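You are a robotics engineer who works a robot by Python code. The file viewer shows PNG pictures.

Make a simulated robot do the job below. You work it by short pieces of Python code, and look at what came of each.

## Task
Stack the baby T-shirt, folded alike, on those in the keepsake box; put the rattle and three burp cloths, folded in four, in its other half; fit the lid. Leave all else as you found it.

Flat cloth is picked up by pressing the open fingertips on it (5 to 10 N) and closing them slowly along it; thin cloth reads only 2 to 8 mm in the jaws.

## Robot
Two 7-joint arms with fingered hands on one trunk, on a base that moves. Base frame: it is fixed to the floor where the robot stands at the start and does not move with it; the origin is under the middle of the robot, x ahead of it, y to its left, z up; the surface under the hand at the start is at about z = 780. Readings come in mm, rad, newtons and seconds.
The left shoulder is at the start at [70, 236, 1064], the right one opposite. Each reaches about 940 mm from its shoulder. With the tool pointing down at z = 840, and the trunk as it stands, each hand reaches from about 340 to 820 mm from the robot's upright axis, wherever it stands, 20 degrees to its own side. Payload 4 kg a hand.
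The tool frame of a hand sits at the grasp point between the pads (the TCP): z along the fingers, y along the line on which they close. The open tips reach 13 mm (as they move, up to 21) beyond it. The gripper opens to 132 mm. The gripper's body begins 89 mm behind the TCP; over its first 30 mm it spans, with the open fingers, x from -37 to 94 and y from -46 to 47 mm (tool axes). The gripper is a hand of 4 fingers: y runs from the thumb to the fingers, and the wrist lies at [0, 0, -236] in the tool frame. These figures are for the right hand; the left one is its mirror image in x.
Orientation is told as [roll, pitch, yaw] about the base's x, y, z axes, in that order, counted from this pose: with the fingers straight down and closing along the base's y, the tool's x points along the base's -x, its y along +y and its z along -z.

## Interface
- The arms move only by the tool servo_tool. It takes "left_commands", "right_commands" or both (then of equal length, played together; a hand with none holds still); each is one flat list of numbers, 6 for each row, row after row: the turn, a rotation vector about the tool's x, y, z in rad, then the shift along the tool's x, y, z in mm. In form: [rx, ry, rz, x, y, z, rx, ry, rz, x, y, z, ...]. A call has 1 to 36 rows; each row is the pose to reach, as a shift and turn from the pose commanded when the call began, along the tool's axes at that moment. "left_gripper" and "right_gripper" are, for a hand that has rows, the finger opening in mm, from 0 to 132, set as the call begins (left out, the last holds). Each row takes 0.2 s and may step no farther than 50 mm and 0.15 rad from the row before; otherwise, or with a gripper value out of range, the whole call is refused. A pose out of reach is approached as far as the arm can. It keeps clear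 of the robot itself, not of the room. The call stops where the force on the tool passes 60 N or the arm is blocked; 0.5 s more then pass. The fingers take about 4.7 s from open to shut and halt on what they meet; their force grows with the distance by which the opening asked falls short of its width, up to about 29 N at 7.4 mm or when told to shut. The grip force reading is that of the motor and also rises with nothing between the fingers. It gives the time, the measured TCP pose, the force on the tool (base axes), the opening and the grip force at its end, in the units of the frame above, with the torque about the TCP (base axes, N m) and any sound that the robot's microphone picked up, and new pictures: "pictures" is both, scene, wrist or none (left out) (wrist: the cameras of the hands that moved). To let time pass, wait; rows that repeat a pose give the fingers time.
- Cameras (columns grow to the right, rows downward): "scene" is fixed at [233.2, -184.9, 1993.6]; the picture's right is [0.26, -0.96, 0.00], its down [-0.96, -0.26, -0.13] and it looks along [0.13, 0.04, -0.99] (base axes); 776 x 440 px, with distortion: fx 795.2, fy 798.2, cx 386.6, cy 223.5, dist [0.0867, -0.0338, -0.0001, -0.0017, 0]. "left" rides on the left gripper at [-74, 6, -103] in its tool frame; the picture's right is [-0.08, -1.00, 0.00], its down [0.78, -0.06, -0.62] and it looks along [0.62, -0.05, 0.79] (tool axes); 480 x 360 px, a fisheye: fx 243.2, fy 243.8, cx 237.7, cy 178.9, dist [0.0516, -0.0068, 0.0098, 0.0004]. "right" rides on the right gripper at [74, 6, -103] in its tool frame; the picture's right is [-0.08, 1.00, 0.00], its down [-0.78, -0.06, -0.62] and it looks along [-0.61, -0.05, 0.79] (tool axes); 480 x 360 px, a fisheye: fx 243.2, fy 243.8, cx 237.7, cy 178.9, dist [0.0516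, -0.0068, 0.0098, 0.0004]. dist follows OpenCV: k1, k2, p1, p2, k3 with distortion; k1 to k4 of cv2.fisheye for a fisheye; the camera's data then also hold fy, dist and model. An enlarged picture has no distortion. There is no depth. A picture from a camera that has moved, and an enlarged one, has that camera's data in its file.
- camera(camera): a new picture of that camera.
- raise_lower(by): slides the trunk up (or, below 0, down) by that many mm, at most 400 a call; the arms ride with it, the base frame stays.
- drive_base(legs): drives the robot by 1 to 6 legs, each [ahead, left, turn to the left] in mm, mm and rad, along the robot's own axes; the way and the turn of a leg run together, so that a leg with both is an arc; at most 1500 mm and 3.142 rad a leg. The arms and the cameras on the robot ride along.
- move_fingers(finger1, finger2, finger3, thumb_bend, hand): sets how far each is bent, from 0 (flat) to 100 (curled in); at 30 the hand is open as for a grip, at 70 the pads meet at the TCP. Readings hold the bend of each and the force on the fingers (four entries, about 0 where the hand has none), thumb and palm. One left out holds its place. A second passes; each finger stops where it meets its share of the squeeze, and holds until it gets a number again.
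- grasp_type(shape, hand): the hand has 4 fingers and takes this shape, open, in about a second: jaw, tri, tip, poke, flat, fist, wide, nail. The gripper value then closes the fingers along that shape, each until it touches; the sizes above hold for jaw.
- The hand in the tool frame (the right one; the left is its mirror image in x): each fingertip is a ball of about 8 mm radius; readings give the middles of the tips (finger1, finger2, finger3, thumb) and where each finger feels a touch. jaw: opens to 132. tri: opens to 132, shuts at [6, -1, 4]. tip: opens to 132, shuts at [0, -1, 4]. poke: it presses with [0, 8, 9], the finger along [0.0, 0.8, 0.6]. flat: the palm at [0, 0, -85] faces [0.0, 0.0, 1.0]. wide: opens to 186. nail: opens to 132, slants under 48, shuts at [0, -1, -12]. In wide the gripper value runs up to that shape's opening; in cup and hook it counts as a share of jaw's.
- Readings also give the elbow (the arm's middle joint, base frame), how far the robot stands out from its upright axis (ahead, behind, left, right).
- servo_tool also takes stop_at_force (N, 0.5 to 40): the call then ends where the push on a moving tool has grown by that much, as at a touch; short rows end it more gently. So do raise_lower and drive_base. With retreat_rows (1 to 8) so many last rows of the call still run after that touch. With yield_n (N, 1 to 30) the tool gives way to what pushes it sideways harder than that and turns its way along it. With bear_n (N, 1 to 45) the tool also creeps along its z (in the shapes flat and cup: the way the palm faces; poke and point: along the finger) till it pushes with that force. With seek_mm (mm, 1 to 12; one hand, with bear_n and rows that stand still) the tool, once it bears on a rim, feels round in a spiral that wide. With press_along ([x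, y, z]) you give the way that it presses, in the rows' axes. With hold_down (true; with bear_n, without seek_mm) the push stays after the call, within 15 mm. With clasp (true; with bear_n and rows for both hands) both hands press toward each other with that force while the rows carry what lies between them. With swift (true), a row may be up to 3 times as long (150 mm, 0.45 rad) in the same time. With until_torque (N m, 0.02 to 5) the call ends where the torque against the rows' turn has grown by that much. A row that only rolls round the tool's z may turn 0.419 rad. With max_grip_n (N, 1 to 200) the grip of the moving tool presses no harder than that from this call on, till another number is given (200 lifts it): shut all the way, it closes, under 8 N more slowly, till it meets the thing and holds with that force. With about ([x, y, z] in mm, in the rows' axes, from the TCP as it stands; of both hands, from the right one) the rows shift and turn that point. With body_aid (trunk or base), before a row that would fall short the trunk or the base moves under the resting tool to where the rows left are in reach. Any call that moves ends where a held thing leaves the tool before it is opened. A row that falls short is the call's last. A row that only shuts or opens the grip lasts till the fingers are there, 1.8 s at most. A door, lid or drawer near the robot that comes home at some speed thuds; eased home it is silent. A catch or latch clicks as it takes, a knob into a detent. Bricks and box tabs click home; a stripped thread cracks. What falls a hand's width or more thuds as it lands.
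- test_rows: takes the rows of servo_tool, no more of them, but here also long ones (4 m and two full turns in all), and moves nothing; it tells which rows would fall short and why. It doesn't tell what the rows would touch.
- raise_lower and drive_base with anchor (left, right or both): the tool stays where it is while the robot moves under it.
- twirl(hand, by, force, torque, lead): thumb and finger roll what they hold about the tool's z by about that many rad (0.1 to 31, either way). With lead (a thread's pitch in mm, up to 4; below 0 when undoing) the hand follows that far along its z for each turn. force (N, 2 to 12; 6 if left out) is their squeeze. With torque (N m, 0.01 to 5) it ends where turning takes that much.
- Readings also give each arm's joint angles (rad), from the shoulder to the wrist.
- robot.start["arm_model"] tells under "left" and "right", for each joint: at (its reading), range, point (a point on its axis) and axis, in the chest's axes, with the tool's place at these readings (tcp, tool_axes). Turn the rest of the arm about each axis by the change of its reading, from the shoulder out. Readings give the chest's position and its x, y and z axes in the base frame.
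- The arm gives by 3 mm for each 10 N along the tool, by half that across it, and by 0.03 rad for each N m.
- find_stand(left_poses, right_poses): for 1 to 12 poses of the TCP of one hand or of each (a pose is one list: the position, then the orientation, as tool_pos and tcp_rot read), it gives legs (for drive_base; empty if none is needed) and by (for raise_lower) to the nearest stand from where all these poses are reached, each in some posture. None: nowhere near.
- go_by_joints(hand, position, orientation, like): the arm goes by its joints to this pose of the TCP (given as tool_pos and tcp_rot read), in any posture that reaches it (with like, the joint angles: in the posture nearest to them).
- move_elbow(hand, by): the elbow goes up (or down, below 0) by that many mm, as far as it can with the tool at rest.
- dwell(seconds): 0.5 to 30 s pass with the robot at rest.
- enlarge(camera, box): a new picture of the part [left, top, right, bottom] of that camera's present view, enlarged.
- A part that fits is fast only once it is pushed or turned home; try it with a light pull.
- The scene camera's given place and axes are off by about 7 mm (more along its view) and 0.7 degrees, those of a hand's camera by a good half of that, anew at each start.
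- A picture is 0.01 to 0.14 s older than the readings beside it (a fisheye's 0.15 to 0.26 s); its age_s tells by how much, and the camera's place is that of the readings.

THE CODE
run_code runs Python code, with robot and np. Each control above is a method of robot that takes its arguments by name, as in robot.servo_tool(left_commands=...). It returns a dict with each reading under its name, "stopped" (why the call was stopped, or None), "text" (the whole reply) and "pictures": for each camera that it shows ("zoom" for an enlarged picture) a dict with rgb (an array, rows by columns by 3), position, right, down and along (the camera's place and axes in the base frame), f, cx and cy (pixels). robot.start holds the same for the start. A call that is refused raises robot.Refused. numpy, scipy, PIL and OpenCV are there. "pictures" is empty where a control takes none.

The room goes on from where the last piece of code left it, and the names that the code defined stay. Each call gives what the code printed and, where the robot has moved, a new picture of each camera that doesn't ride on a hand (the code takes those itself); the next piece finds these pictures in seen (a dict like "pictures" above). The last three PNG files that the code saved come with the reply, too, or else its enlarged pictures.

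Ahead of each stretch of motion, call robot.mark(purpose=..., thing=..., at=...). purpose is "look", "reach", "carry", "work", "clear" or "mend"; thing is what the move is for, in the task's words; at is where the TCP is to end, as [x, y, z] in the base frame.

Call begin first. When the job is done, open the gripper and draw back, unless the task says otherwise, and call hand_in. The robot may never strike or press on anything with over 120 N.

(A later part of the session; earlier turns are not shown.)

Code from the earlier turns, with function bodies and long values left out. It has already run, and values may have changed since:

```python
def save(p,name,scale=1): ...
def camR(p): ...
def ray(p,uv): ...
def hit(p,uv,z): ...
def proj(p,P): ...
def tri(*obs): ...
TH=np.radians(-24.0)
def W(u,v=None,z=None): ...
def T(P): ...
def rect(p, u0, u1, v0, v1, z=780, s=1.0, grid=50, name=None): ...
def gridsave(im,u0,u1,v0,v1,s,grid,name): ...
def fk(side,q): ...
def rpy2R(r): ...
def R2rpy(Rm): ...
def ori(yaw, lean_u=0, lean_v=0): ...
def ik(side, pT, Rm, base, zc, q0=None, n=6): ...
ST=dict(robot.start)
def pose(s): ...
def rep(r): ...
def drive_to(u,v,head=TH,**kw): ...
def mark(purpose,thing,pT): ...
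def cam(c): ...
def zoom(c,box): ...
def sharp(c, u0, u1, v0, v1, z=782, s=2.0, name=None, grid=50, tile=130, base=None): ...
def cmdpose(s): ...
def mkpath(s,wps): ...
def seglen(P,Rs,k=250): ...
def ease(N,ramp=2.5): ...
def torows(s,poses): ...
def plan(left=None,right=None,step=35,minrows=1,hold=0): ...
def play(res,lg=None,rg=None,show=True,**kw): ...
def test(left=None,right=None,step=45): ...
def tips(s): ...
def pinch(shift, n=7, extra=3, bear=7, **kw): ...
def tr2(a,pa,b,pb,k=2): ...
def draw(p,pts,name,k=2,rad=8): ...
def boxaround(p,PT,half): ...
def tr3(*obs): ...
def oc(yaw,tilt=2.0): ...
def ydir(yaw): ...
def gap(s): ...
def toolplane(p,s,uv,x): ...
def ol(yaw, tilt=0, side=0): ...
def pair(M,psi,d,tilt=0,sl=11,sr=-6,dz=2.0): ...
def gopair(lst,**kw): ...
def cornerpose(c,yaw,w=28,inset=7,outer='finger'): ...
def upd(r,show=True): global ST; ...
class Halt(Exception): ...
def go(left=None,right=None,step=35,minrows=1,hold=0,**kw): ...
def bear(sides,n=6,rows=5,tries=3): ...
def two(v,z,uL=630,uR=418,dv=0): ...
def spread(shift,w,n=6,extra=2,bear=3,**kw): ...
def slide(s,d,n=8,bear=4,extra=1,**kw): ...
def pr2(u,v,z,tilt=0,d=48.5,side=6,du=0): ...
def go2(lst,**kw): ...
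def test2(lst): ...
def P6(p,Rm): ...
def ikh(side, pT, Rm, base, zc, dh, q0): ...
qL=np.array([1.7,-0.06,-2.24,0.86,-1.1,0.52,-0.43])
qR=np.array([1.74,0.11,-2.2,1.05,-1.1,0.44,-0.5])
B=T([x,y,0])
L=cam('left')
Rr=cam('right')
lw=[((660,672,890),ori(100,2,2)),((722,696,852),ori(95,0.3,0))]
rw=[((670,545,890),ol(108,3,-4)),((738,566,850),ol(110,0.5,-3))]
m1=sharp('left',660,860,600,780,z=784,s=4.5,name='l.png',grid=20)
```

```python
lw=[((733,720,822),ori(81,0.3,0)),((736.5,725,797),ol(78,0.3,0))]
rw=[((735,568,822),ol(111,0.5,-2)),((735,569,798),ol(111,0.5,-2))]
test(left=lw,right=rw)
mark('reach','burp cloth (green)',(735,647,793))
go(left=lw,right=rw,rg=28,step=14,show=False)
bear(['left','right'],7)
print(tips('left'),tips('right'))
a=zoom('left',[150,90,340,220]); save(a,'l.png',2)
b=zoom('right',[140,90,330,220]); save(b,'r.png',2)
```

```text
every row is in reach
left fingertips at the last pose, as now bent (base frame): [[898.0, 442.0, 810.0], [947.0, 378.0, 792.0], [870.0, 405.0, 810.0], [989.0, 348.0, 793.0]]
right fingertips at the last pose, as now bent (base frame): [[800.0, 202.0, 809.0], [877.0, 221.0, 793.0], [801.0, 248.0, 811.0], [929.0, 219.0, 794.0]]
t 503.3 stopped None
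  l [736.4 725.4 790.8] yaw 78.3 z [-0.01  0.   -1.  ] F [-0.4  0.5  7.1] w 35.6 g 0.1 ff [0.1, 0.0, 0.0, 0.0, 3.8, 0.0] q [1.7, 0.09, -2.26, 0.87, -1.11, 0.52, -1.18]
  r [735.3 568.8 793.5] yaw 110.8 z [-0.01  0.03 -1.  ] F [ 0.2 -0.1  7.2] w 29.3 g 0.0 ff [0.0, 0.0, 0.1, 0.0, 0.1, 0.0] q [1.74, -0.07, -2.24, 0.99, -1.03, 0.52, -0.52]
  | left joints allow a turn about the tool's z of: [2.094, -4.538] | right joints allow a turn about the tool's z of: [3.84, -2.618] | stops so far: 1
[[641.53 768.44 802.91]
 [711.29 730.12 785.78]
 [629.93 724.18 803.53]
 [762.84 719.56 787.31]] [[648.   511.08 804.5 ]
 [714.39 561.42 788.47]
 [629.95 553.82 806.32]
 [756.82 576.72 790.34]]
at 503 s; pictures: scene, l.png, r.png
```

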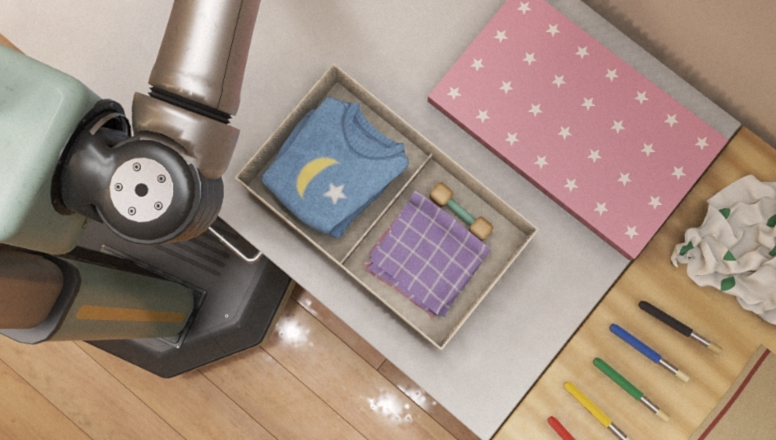

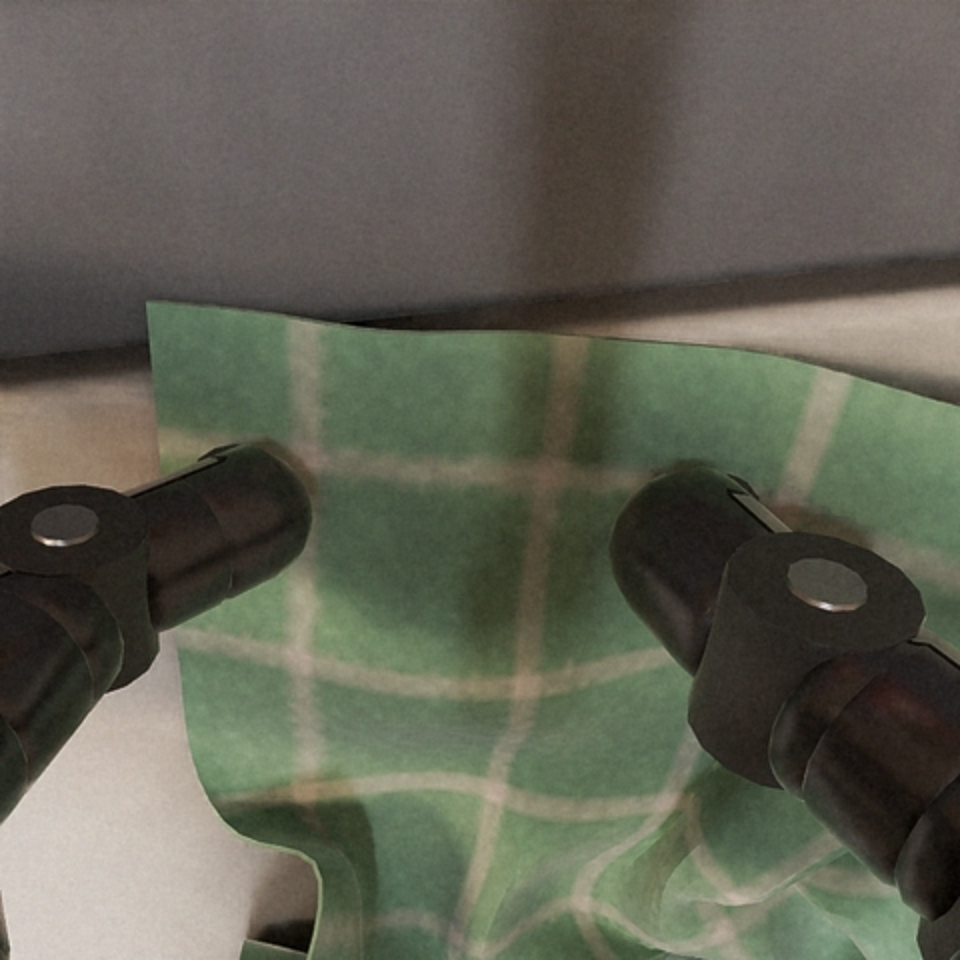

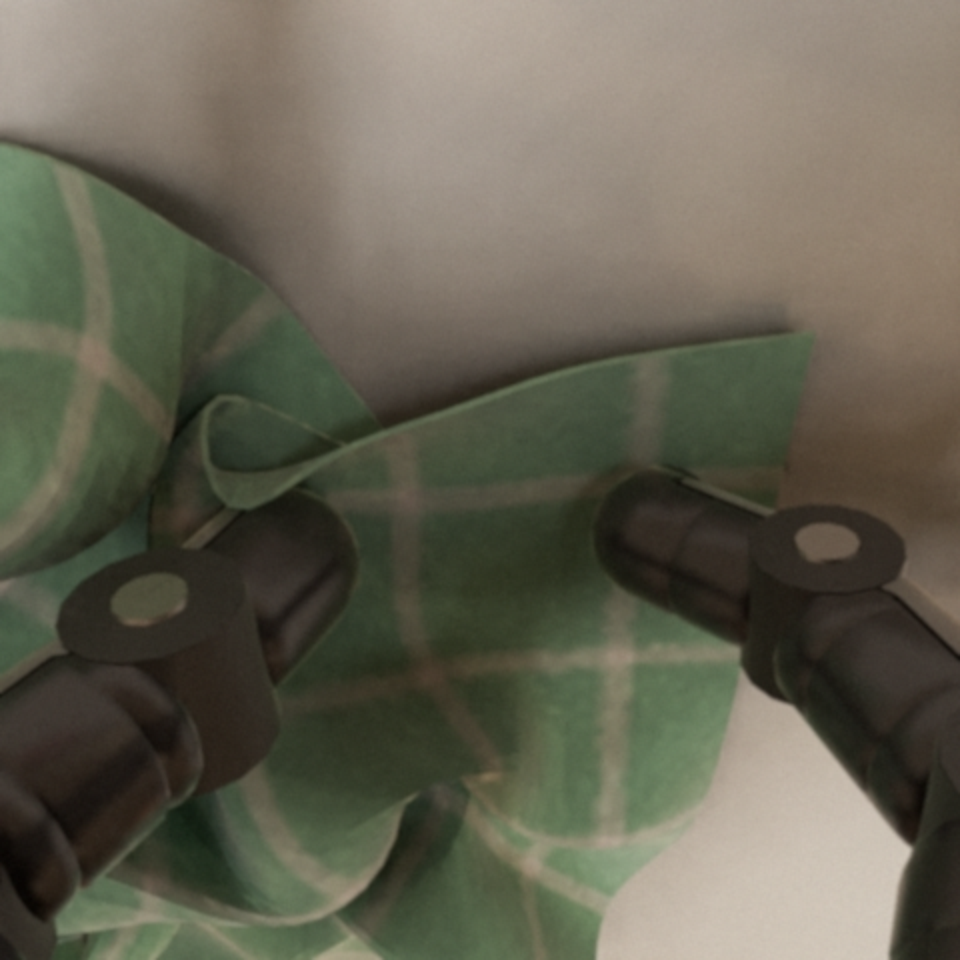

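```python
mark('work','burp cloth (green)',(741,649,793))
pinch({'left':(0,0),'right':(12,4.5)},n=6,extra=5,bear=7)
print(gap('left'),gap('right'))
a=zoom('left',[160,90,340,220]); save(a,'l.png',2)
b=zoom('right',[140,90,330,220]); save(b,'r.png',2)
```

```text
t 506.0 stopped None
  l [737.6 725.1 791.8] yaw 78.2 z [-0. -0. -1.] F [ 1.3 -0.9  8.1] w 0.0 g 14.2 ff [0.0, 0.0, 0.0, 0.1, 7.5, 0.1] q [1.7, 0.1, -2.26, 0.87, -1.1, 0.52, -1.18]
  r [747.6 573.4 793.8] yaw 110.8 z [-0.01  0.03 -1.  ] F [0.1 0.6 6.4] w 0.0 g 13.9 ff [0.1, 0.0, 0.1, 0.0, 0.0, 0.1] q [1.72, -0.11, -2.28, 0.88, -1.03, 0.58, -0.56]
  | left joints allow a turn about the tool's z of: [2.094, -4.538] | right joints allow a turn about the tool's z of: [1.222, -2.618] | stops so far: 1
17.8 15.3
at 506 s; pictures: scene, l.png, r.png
```

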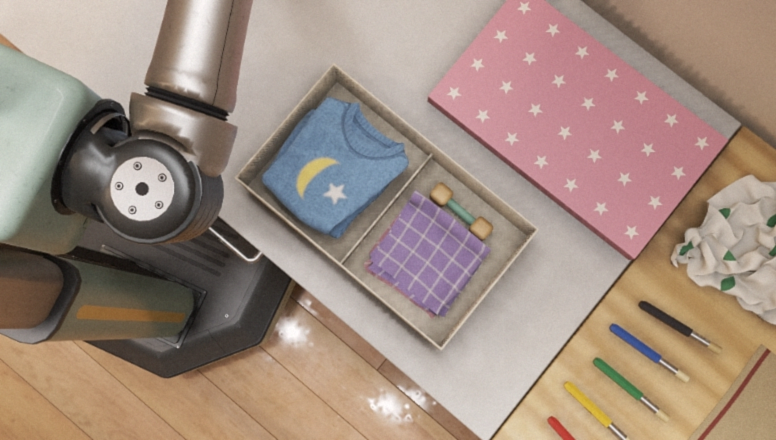

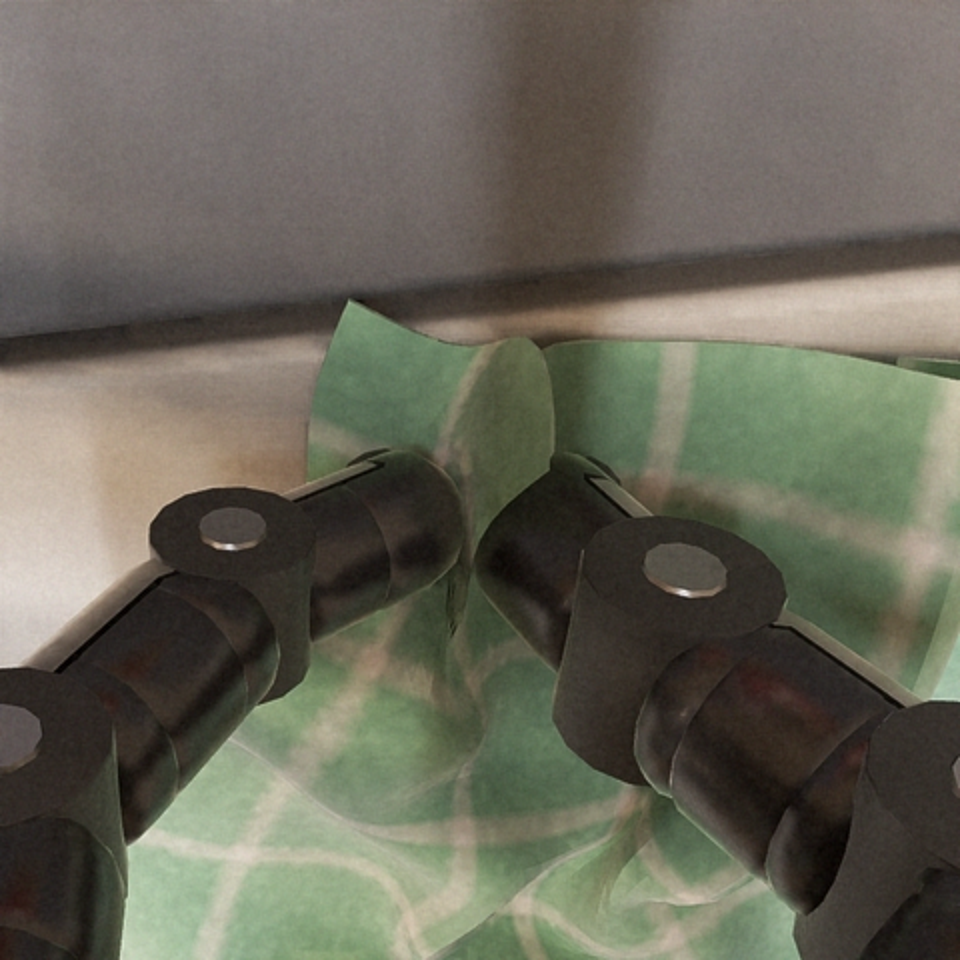

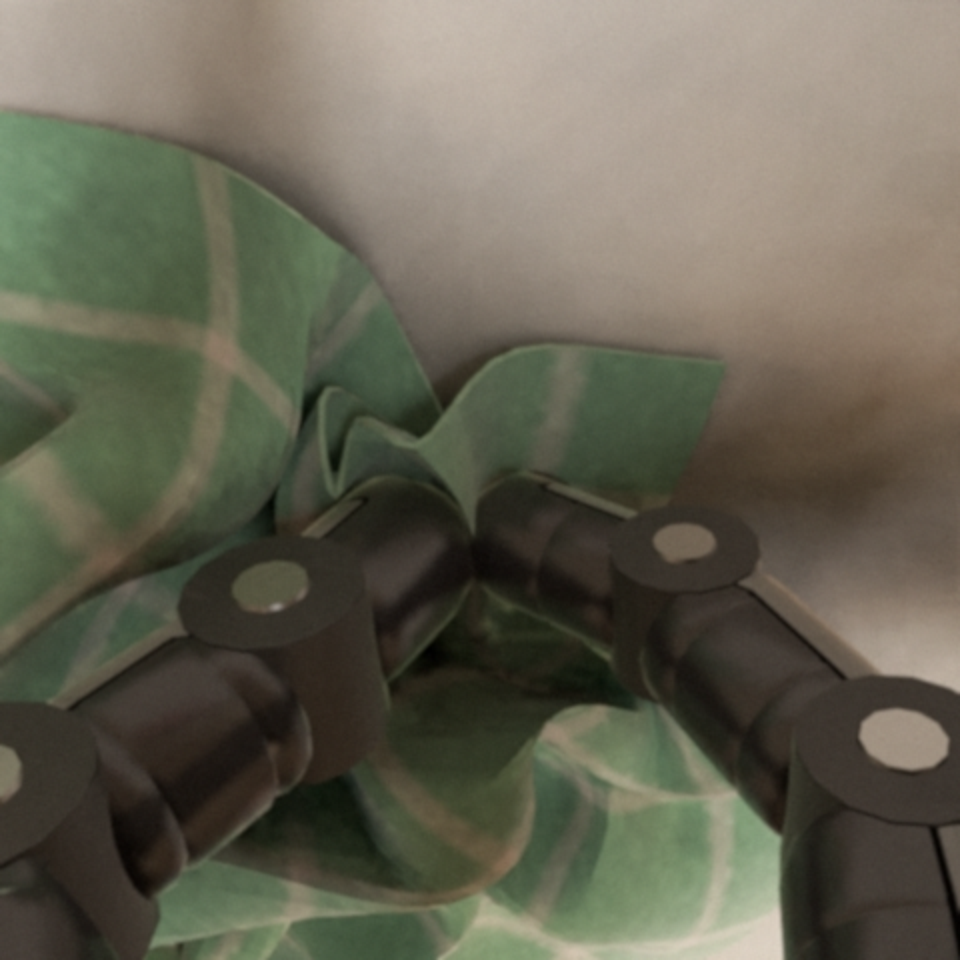

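```python
x,y,h=ST['robot x, y, heading']; B=T([x,y,0]); dh=h-TH
def rel(a,b,z): return (B[0]+a*np.cos(dh)-b*np.sin(dh),B[1]+a*np.sin(dh)+b*np.cos(dh),z)
Y=90+np.degrees(dh)
lw=[((733,722,825),ori(81,0,0)),((700,705,920),ori(95,0,0)),(rel(594,114,1042),ol(Y,0,2))]
rw=[((743,566,826),ol(110,0,-2)),((726,505,920),ol(107,0,-2)),(rel(594,-102,1044),ol(Y,0,-2))]
test(left=lw,right=rw)
mark('carry','burp cloth (green)',rel(594,6,1043))
go(left=lw,right=rw,step=22,hold=1)
print(gap('left'),gap('right'))
L=cam('left'); Rr=cam('right'); save(L,'l.png',2); save(Rr,'r.png',2)
```

```text
every row is in reach
left fingertips at the last pose, as now bent (base frame): [[785.0, 389.0, 1044.0], [870.0, 351.0, 1033.0], [775.0, 344.0, 1047.0], [886.0, 349.0, 1035.0]]
right fingertips at the last pose, as now bent (base frame): [[755.0, 129.0, 1041.0], [836.0, 140.0, 1038.0], [760.0, 174.0, 1043.0], [851.0, 137.0, 1040.0]]
t 509.8 stopped None
  l [ 655.8  676.  1039.2] yaw 104.8 z [ 0.   -0.02 -1.  ] F [ 0.1  0.1 -0.7] w 0.0 g 13.7 ff [0.0, 0.0, 0.0, 0.0, 0.0, 0.0] q [2.26, 0.26, -2.15, 1.41, -1.29, 0.73, -0.51]
  r [ 713.3  468.5 1043.1] yaw 105.0 z [-0.02  0.03 -1.  ] F [ 0.   0.2 -0.5] w 0.0 g 14.1 ff [0.1, 0.0, 0.0, 0.0, 0.1, 0.1] q [2.26, 0.22, -2.15, 1.38, -1.29, 0.75, -0.5]
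  | left joints allow a turn about the tool's z of: [2.793, -3.491] | right joints allow a turn about the tool's z of: [3.491, -2.793] | stops so far: 1
16.3 15.3
at 510 s; pictures: scene, l.png, r.png
```

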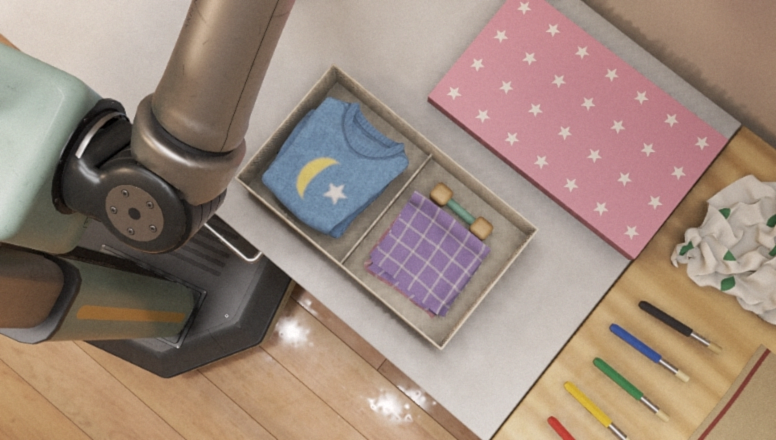

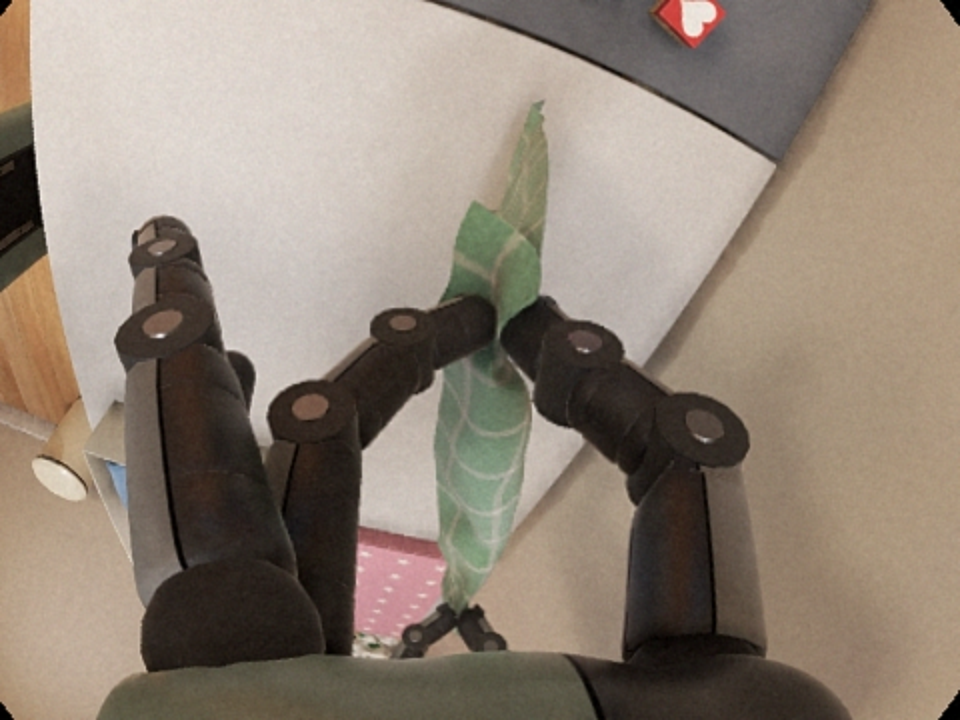

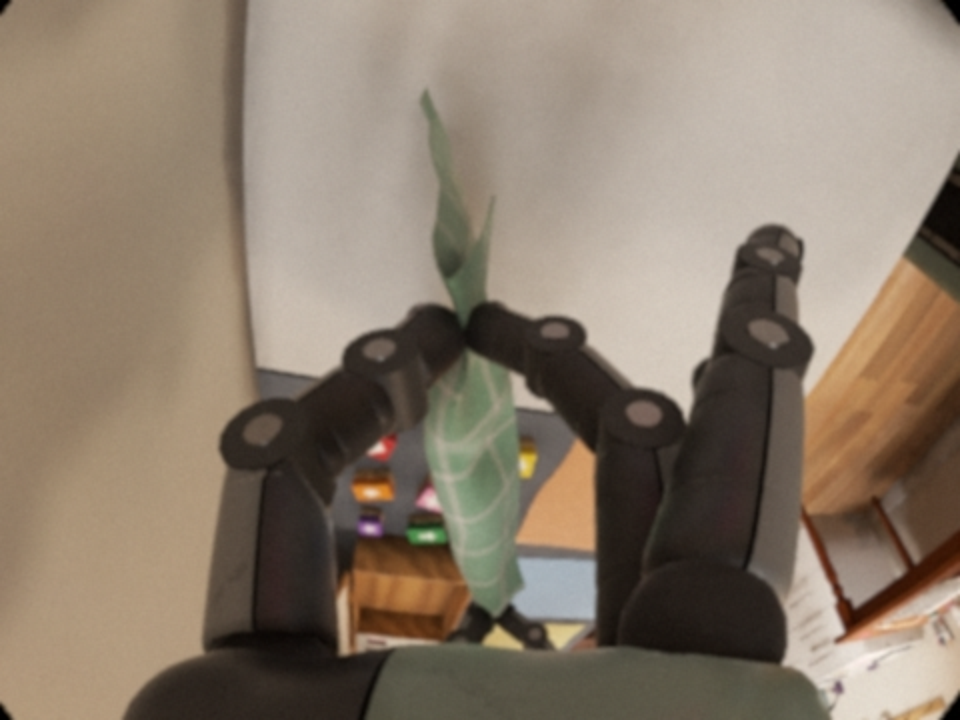

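```python
mark('carry','burp cloth (green)',(424,448,816))
drive_to(70,442)
vL=557; vR=339
pts=[(654,1018),(624,996),(520,888),(452,830),(426,816)]
lw=[((u,vL,z),ori(90,2*i,2)) for i,(u,z) in enumerate(pts)]
rw=[((u-3*min(1,i/2),vR,z+2),ori(90,2*i,-2)) for i,(u,z) in enumerate(pts)]
test(left=lw,right=rw)
go(left=lw,right=rw,step=22)
print(gap('left'),gap('right'))
L=cam('left'); Rr=cam('right'); save(L,'l.png',2); save(Rr,'r.png',2)
```

```text
t 512.0 stopped None
  l [ 663.6  557.7 1039.1] yaw 90.0 z [-0.   -0.03 -1.  ] F [-0.2  0.5 -0.7] w 0.0 g 13.9 ff [0.0, 0.0, 0.1, 0.1, 0.0, 0.0] q [2.26, 0.26, -2.15, 1.42, -1.29, 0.72, -0.5]
  r [ 665.8  342.6 1043.2] yaw 90.3 z [-0.01  0.03 -1.  ] F [-0.   0.3 -0.6] w 0.0 g 13.8 ff [0.0, 0.0, 0.1, 0.0, 0.0, 0.1] q [2.26, 0.22, -2.15, 1.38, -1.29, 0.75, -0.5]
  | stops so far: 1
base [ 74.09 441.61   0.  ] -24.121523175007656 chest z 1164.7
every row is in reach
left fingertips at the last pose, as now bent (base frame): [[547.0, 391.0, 827.0], [611.0, 337.0, 810.0], [536.0, 346.0, 824.0], [626.0, 331.0, 810.0]]
right fingertips at the last pose, as now bent (base frame): [[438.0, 151.0, 827.0], [518.0, 141.0, 814.0], [462.0, 190.0, 826.0], [532.0, 134.0, 814.0]]
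t 516.1 stopped None
  l [425.3 557.  815.8] yaw 90.0 z [-0.14 -0.04 -0.99] F [-0.1 -0.  -0.6] w 0.0 g 14.2 ff [0.0, 0.1, 0.0, 0.0, 0.0, 0.0] q [1.91, 0.5, -2.1, 2.26, -1.06, 0.14, 0.11]
  r [422.7 338.9 818.3] yaw 90.0 z [-0.14  0.04 -0.99] F [ 0.1  0.4 -0.2] w 0.0 g 14.0 ff [0.0, 0.0, 0.0, 0.1, 0.1, 0.0] q [1.91, 0.48, -2.09, 2.25, -1.05, 0.15, 0.14]
  | left joints allow a turn about the tool's z of: [3.142, -2.967] | right joints allow a turn about the tool's z of: [2.793, -3.142] | stops so far: 1
16.3 15.3
at 516 s; pictures: scene, l.png, r.png
```

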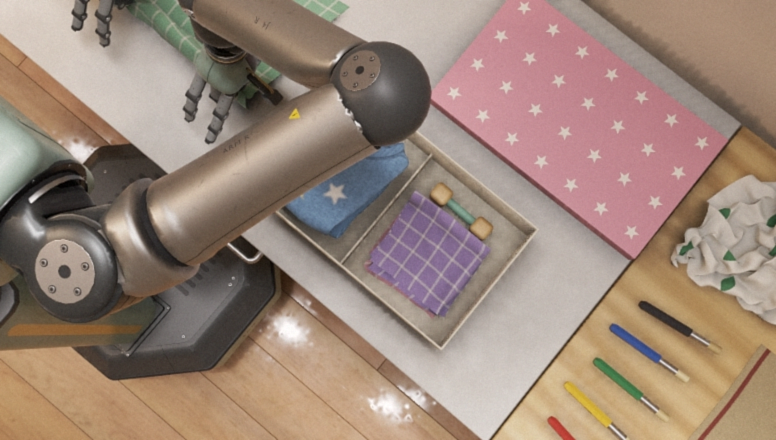

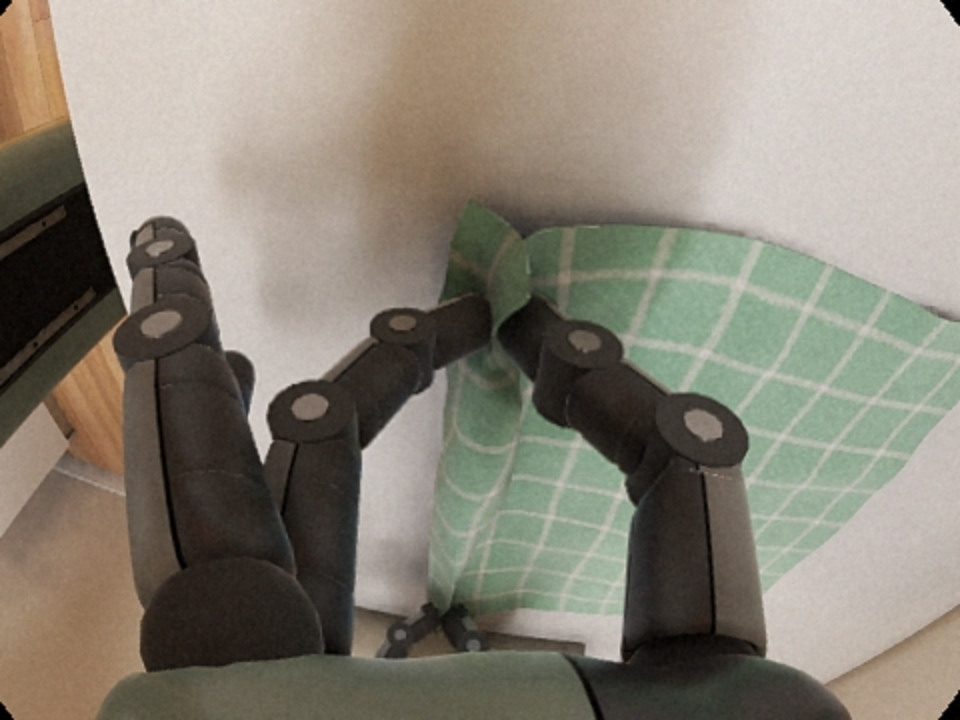

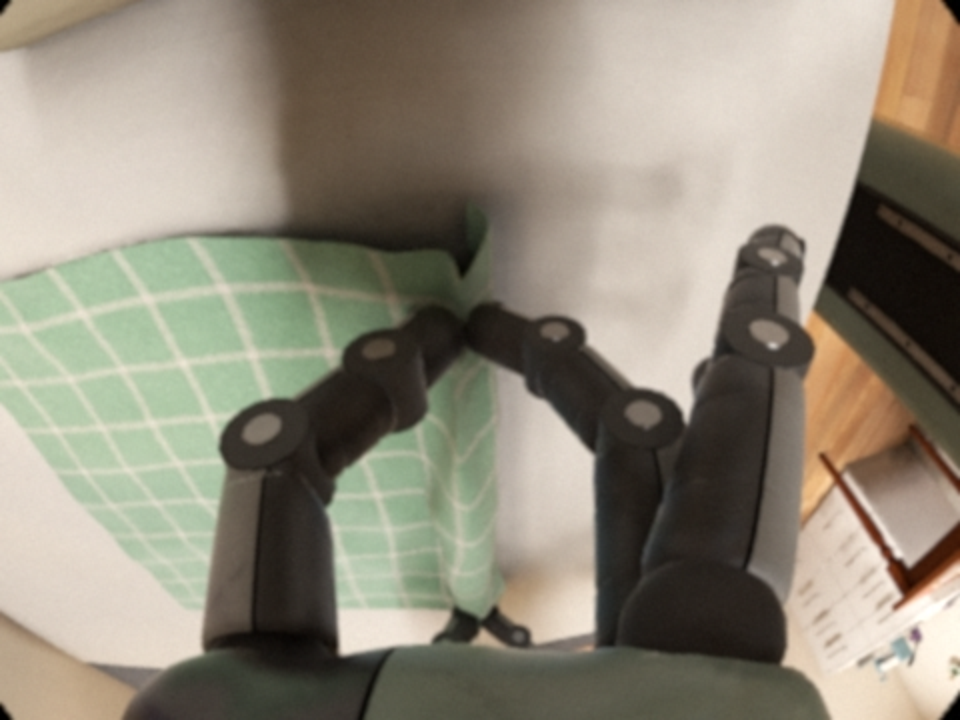

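```python
mark('reach','burp cloth (green)',(498,448,793))
go(left=[((425,557,817),ori(90,7,2))],right=[((423,339,819),ori(90,7,-2))],lg=35,rg=35,minrows=2,hold=2,show=False)
go(left=[((430,558,846),ori(90,5,1)),((468,559,848),ori(90,2,0)),((498,558,836),ori(90,0,0))],right=[((428,338,847),ori(90,5,-1)),((468,337,849),ori(90,2,0)),((498,337,838),ori(90,0.5,0))],step=22)
m1=sharp('left',370,690,420,620,z=783,s=3,name='l.png',grid=20)
m2=sharp('right',370,690,280,480,z=783,s=3,name='r.png',grid=20)
save(m1['p'],'z.png',2)
```

```text
t 519.1 stopped None
  l [498.  557.8 836.3] yaw 89.9 z [-0.  0. -1.] F [ 0.  -0.1 -0.6] w 36.3 g 0.1 ff [0.0, 0.1, 0.1, 0.0, 0.0, 0.1] q [1.97, 0.46, -2.1, 2.13, -1.1, 0.13, 0.03]
  r [497.4 337.6 837.9] yaw 90.4 z [-0.01 -0.   -1.  ] F [-0.3  0.3 -0.3] w 34.8 g 0.1 ff [0.1, 0.0, 0.1, 0.0, 0.1, 0.1] q [1.97, 0.43, -2.1, 2.12, -1.09, 0.14, 0.05]
  | left joints allow a turn about the tool's z of: [3.142, -2.967] | right joints allow a turn about the tool's z of: [2.967, -3.142] | stops so far: 1
at 519 s; pictures: scene, l.png, r.png, z.png
```

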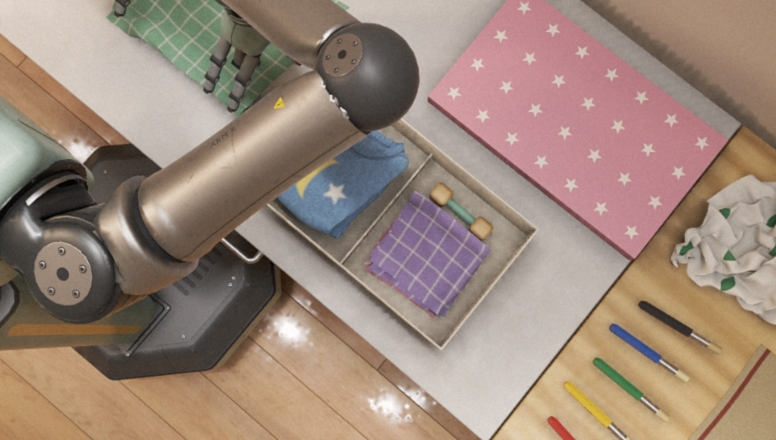

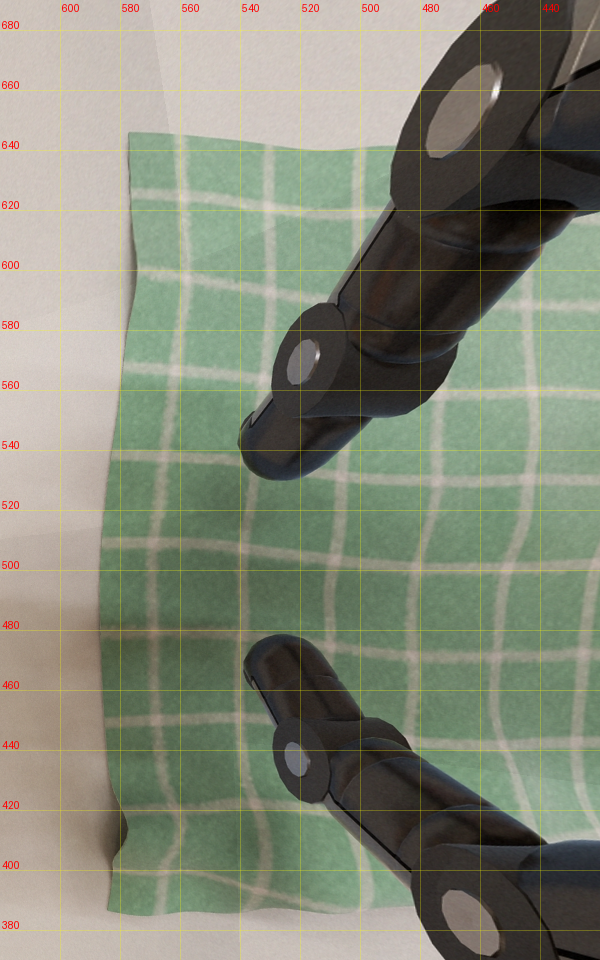

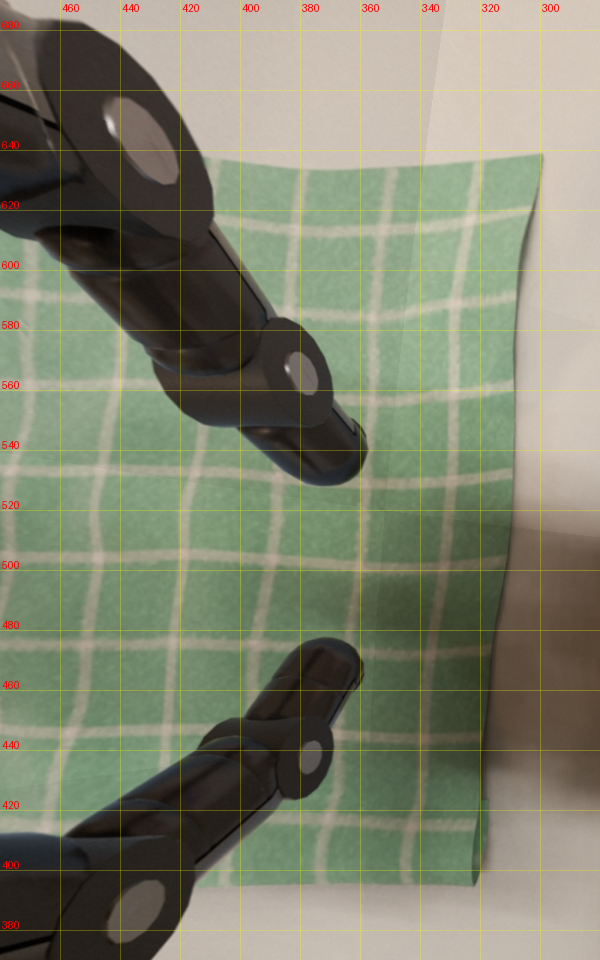

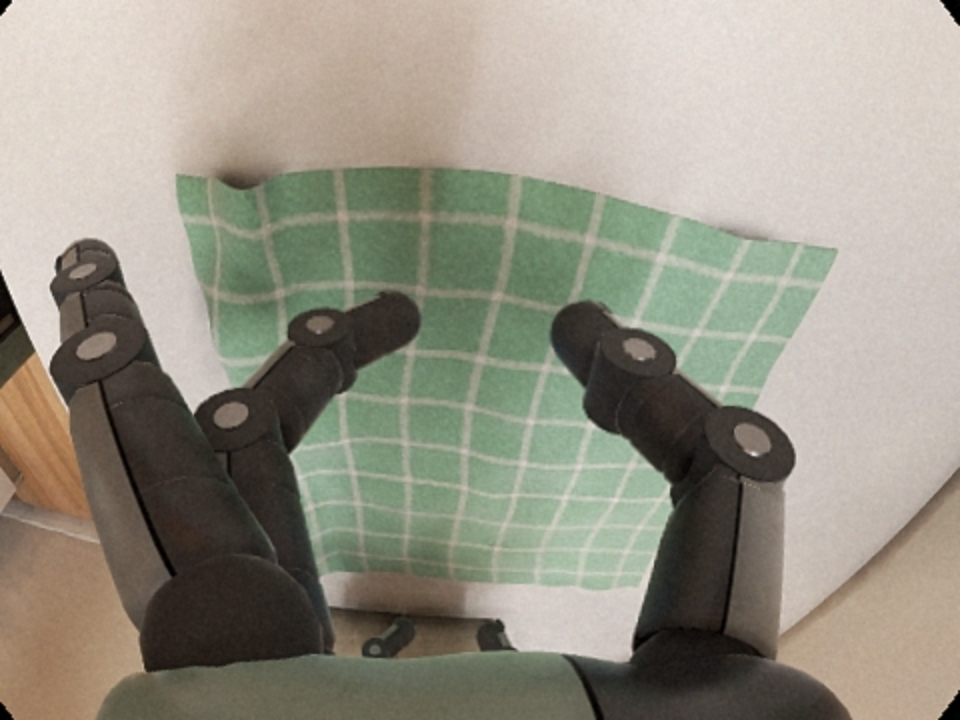

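```python
mark('reach','burp cloth (green)',(500,448,793))
go(left=[((502,564,815),ori(89,0,0)),((503,565,797),ori(88,0,0))],right=[((496,333,816),ori(88,0.5,0)),((496,333,798),ori(87,0.5,0))],step=14,show=False)
bear(['left','right'],7)
print(tips('left'),tips('right'))
mark('work','burp cloth (green)',(500,448,793))
pinch({'left':(0,0),'right':(0,0)},n=8,extra=3,bear=7)
print(gap('left'),gap('right'))
a=zoom('left',[160,90,340,220]); save(a,'l.png',2)
b=zoom('right',[140,90,330,220]); save(b,'r.png',2)
```

```text
t 522.1 stopped None
  l [502.1 564.4 792. ] yaw 88.0 z [ 0. -0. -1.] F [-1.1 -0.3  8.8] w 35.2 g 0.1 ff [0.0, 0.0, 0.0, 0.1, 0.1, 0.0] q [1.87, 0.45, -2.16, 2.08, -1.05, 0.03, -0.06]
  r [496.2 332.8 794.8] yaw 86.9 z [-0.  0. -1.] F [-0.4  0.4  7.1] w 35.6 g 0.1 ff [0.0, 0.0, 0.0, 0.1, 0.1, 0.0] q [1.87, 0.43, -2.14, 2.08, -1.06, 0.04, 0.07]
  | left joints allow a turn about the tool's z of: [2.967, -3.142] | right joints allow a turn about the tool's z of: [2.967, -3.142] | stops so far: 1
[[400.25 590.41 804.59]
 [477.26 565.3  786.35]
 [399.28 545.21 804.3 ]
 [529.42 563.28 788.75]] [[391.51 315.5  807.77]
 [470.56 334.41 789.93]
 [395.5  361.66 807.26]
 [523.57 331.04 791.96]]
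t 526.3 stopped None
  l [503.5 564.2 792.7] yaw 88.0 z [ 0.01 -0.   -1.  ] F [0.1 0.9 6.4] w 0.0 g 13.9 ff [0.1, 0.1, 0.1, 0.0, 0.9, 0.1] q [1.88, 0.45, -2.15, 2.08, -1.05, 0.02, -0.05]
  r [496.6 333.3 794.4] yaw 86.9 z [-0.01  0.   -1.  ] F [-0.7  0.6  7. ] w 2.0 g 14.1 ff [0.1, 0.0, 0.0, 0.0, 0.1, 0.0] q [1.87, 0.43, -2.14, 2.08, -1.06, 0.04, 0.07]
  | left joints allow a turn about the tool's z of: [2.967, -3.142] | right joints allow a turn about the tool's z of: [2.967, -3.142] | stops so far: 1
16.8 16.4
at 526 s; pictures: scene, l.png, r.png
```

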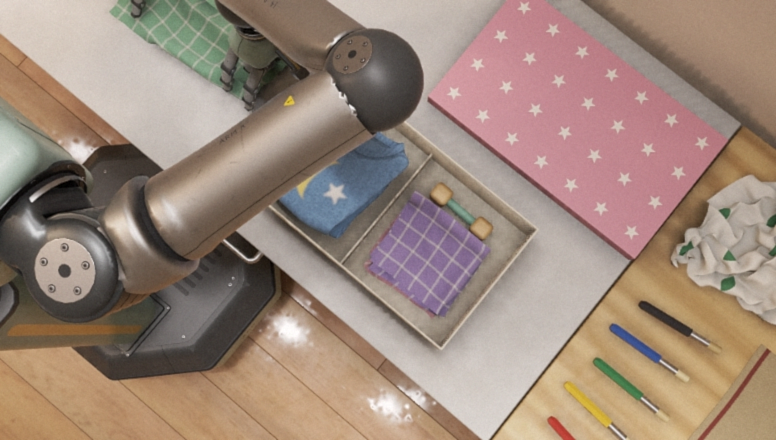

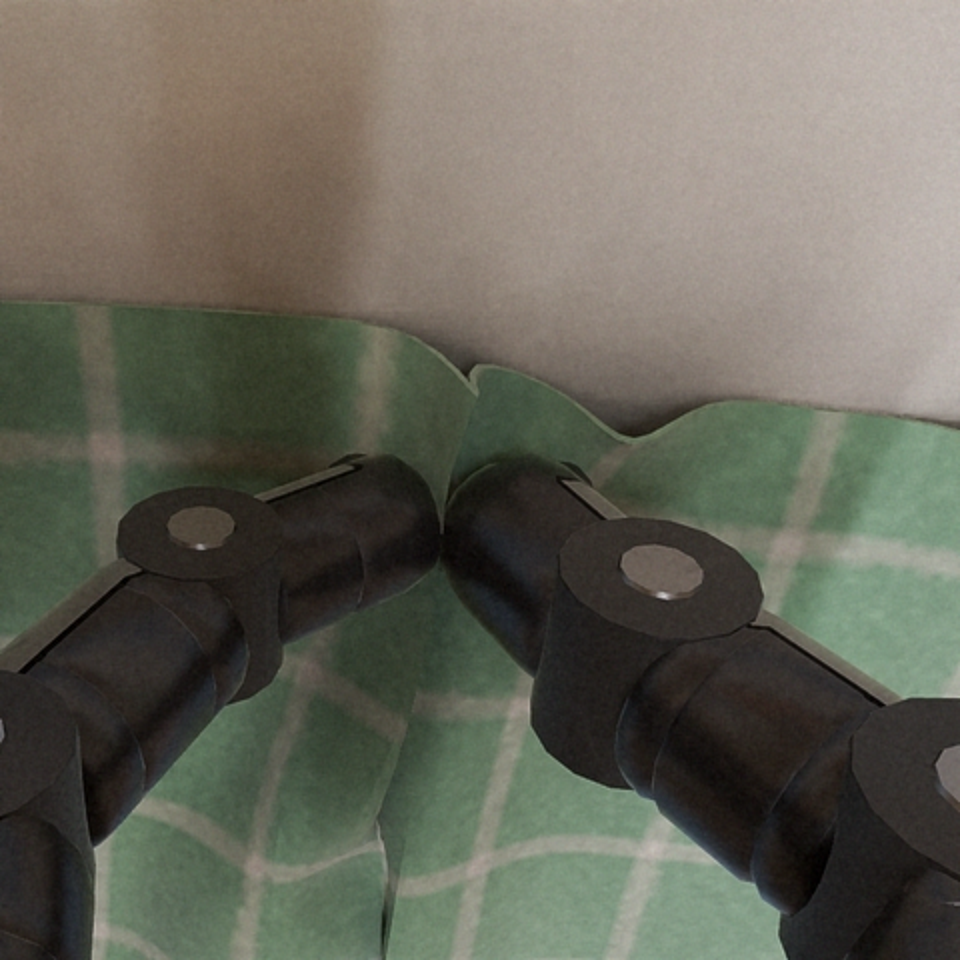

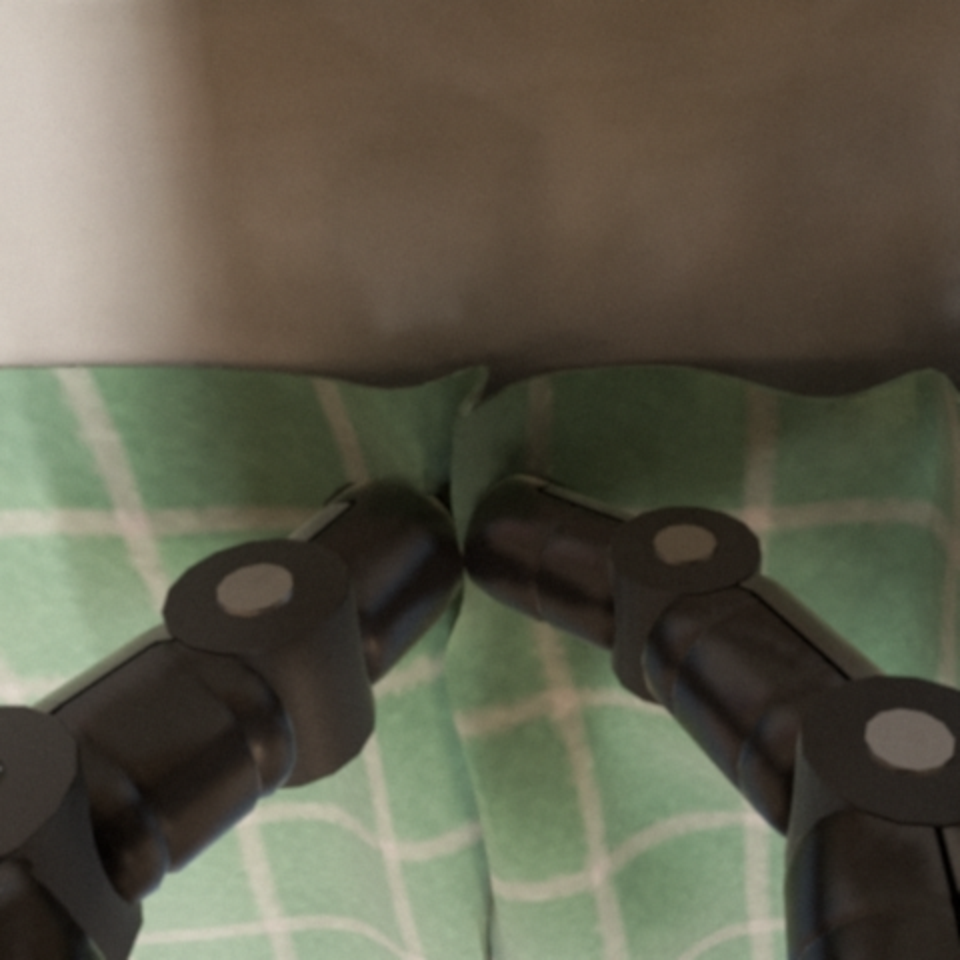

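```python
d=114; U0=514
lst=[((500,449,830),88.3,115,0,1,-1),((503,460,905),83,d,0,1,-2),((507,505,938),56,d,0,1,-2),((512,555,938),26,d,0,1,-2),((U0,582,930),0,d,0,1,-2)]
lay=[((U0,561,909),0,d,2,1,-2),((U0,526,896),0,d,4,1,-2),((U0,466,840),0,d,9,1,-2),((U0,434,810),0,d,12,1,-2),((U0,418,803),0,d,13,1,-2)]
ps=[pair(*x) for x in lst+lay]; test(left=[p[0] for p in ps],right=[p[1] for p in ps])
mark('work','burp cloth (green)',(U0,418,803))
gopair(lst,step=26)
print(gap('left'),gap('right'))
L=cam('left'); Rr=cam('right'); save(L,'l.png',2); save(Rr,'r.png',2)
```

```text
every row is in reach
left fingertips at the last pose, as now bent (base frame): [[796.0, 188.0, 814.0], [747.0, 134.0, 798.0], [757.0, 214.0, 821.0], [740.0, 119.0, 795.0]]
right fingertips at the last pose, as now bent (base frame): [[545.0, 298.0, 817.0], [538.0, 225.0, 801.0], [587.0, 279.0, 819.0], [531.0, 210.0, 799.0]]
t 531.3 stopped None
  l [628.1 582.7 928.1] yaw -0.1 z [-0.02  0.   -1.  ] F [ 0.1 -0.1 -0.6] w 0.0 g 14.1 ff [0.0, 0.1, 0.0, 0.0, 0.0, 0.1] q [2.16, 0.36, -2.23, 1.67, -1.09, 0.52, -1.89]
  r [399.9 582.5 930.8] yaw 0.1 z [ 0.04 -0.   -1.  ] F [ 0.2  0.1 -0.1] w 1.8 g 14.1 ff [0.0, 0.0, 0.0, 0.0, 0.0, 0.0] q [2.08, -0.21, -1.7, 1.87, -1.21, 0.38, 2.11]
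  | left joints allow a turn about the tool's z of: [1.222, -4.887] | right joints allow a turn about the tool's z of: [0.873, -2.443] | stops so far: 1
17.0 16.4
at 532 s; pictures: scene, l.png, r.png
```

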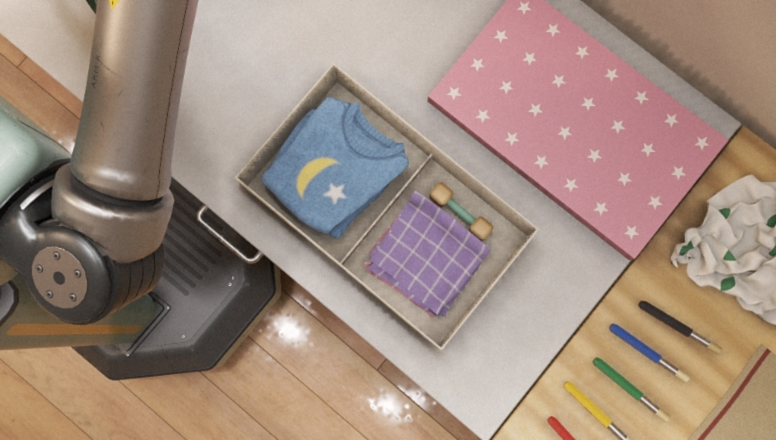

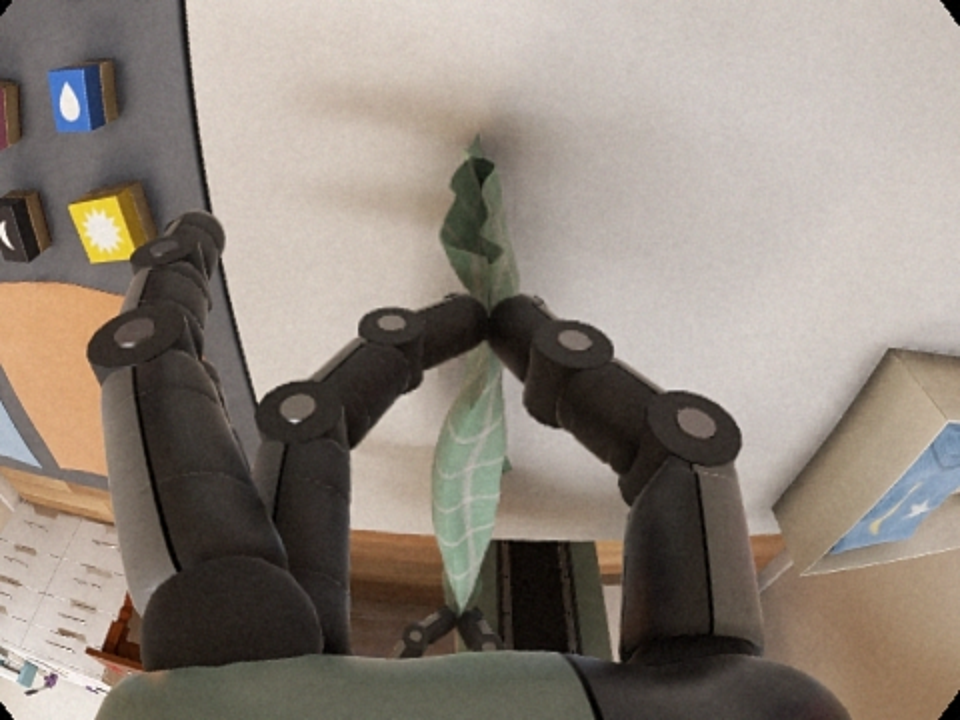

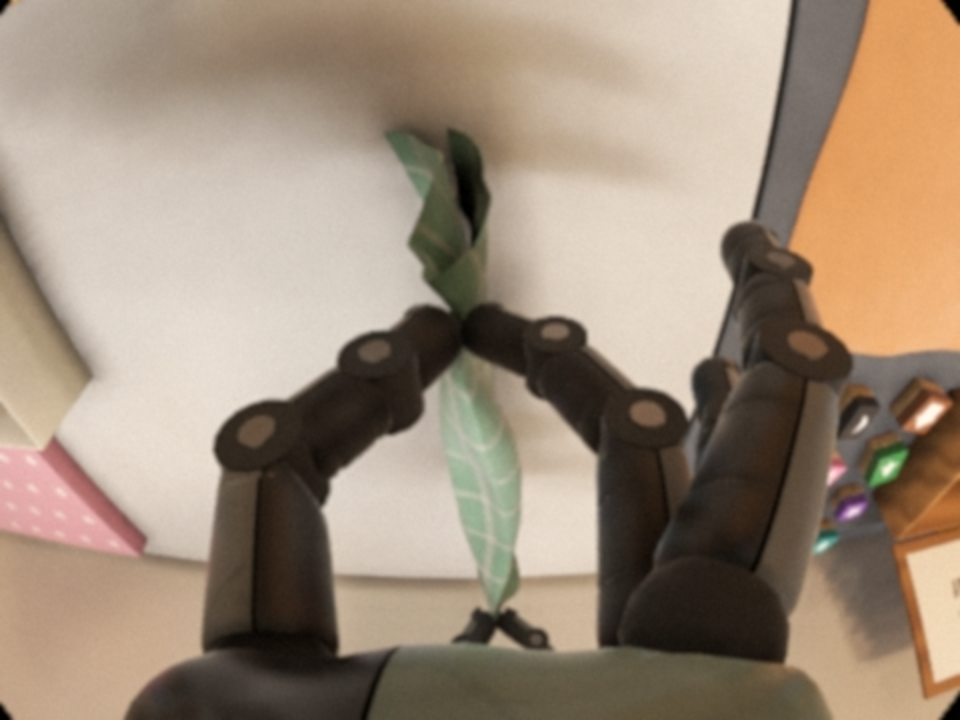

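```python
d=115
lay=[((U0,561,911),0,d,2,1,-2),((U0,522,898),0,d,4,1,-2),((U0,464,842),0,d,9,1,-2),((U0,433,811),0,d,12,1,-2),((U0,418,803),0,d,13,1,-2)]
gopair(lay,step=18)
print(gap('left'),gap('right'))
m1=sharp('left',360,680,370,590,z=785,s=3,name='l.png',grid=20)
m2=sharp('right',360,680,370,590,z=785,s=3,name='r.png',grid=20)
```

```text
t 536.0 stopped None
  l [629.7 417.5 803. ] yaw -0.1 z [-0.02  0.22 -0.97] F [ 0.   0.2 -0.9] w 0.0 g 13.9 ff [0.0, 0.1, 0.0, 0.0, 0.1, 0.0] q [1.82, -0.28, -2.26, 1.13, -1.2, 0.51, -1.78]
  r [398.6 417.9 805. ] yaw 0.0 z [ 0.03  0.22 -0.97] F [ 0.2  0.1 -0.1] w 1.8 g 14.2 ff [0.1, 0.0, 0.0, 0.1, 0.1, 0.0] q [1.8, 0.38, -2.02, 2.37, -0.96, -0.22, 1.9]
  | left joints allow a turn about the tool's z of: [1.396, -4.887] | right joints allow a turn about the tool's z of: [1.047, -4.887] | stops so far: 1
17.0 16.4
at 536 s; pictures: scene, l.png, r.png
```

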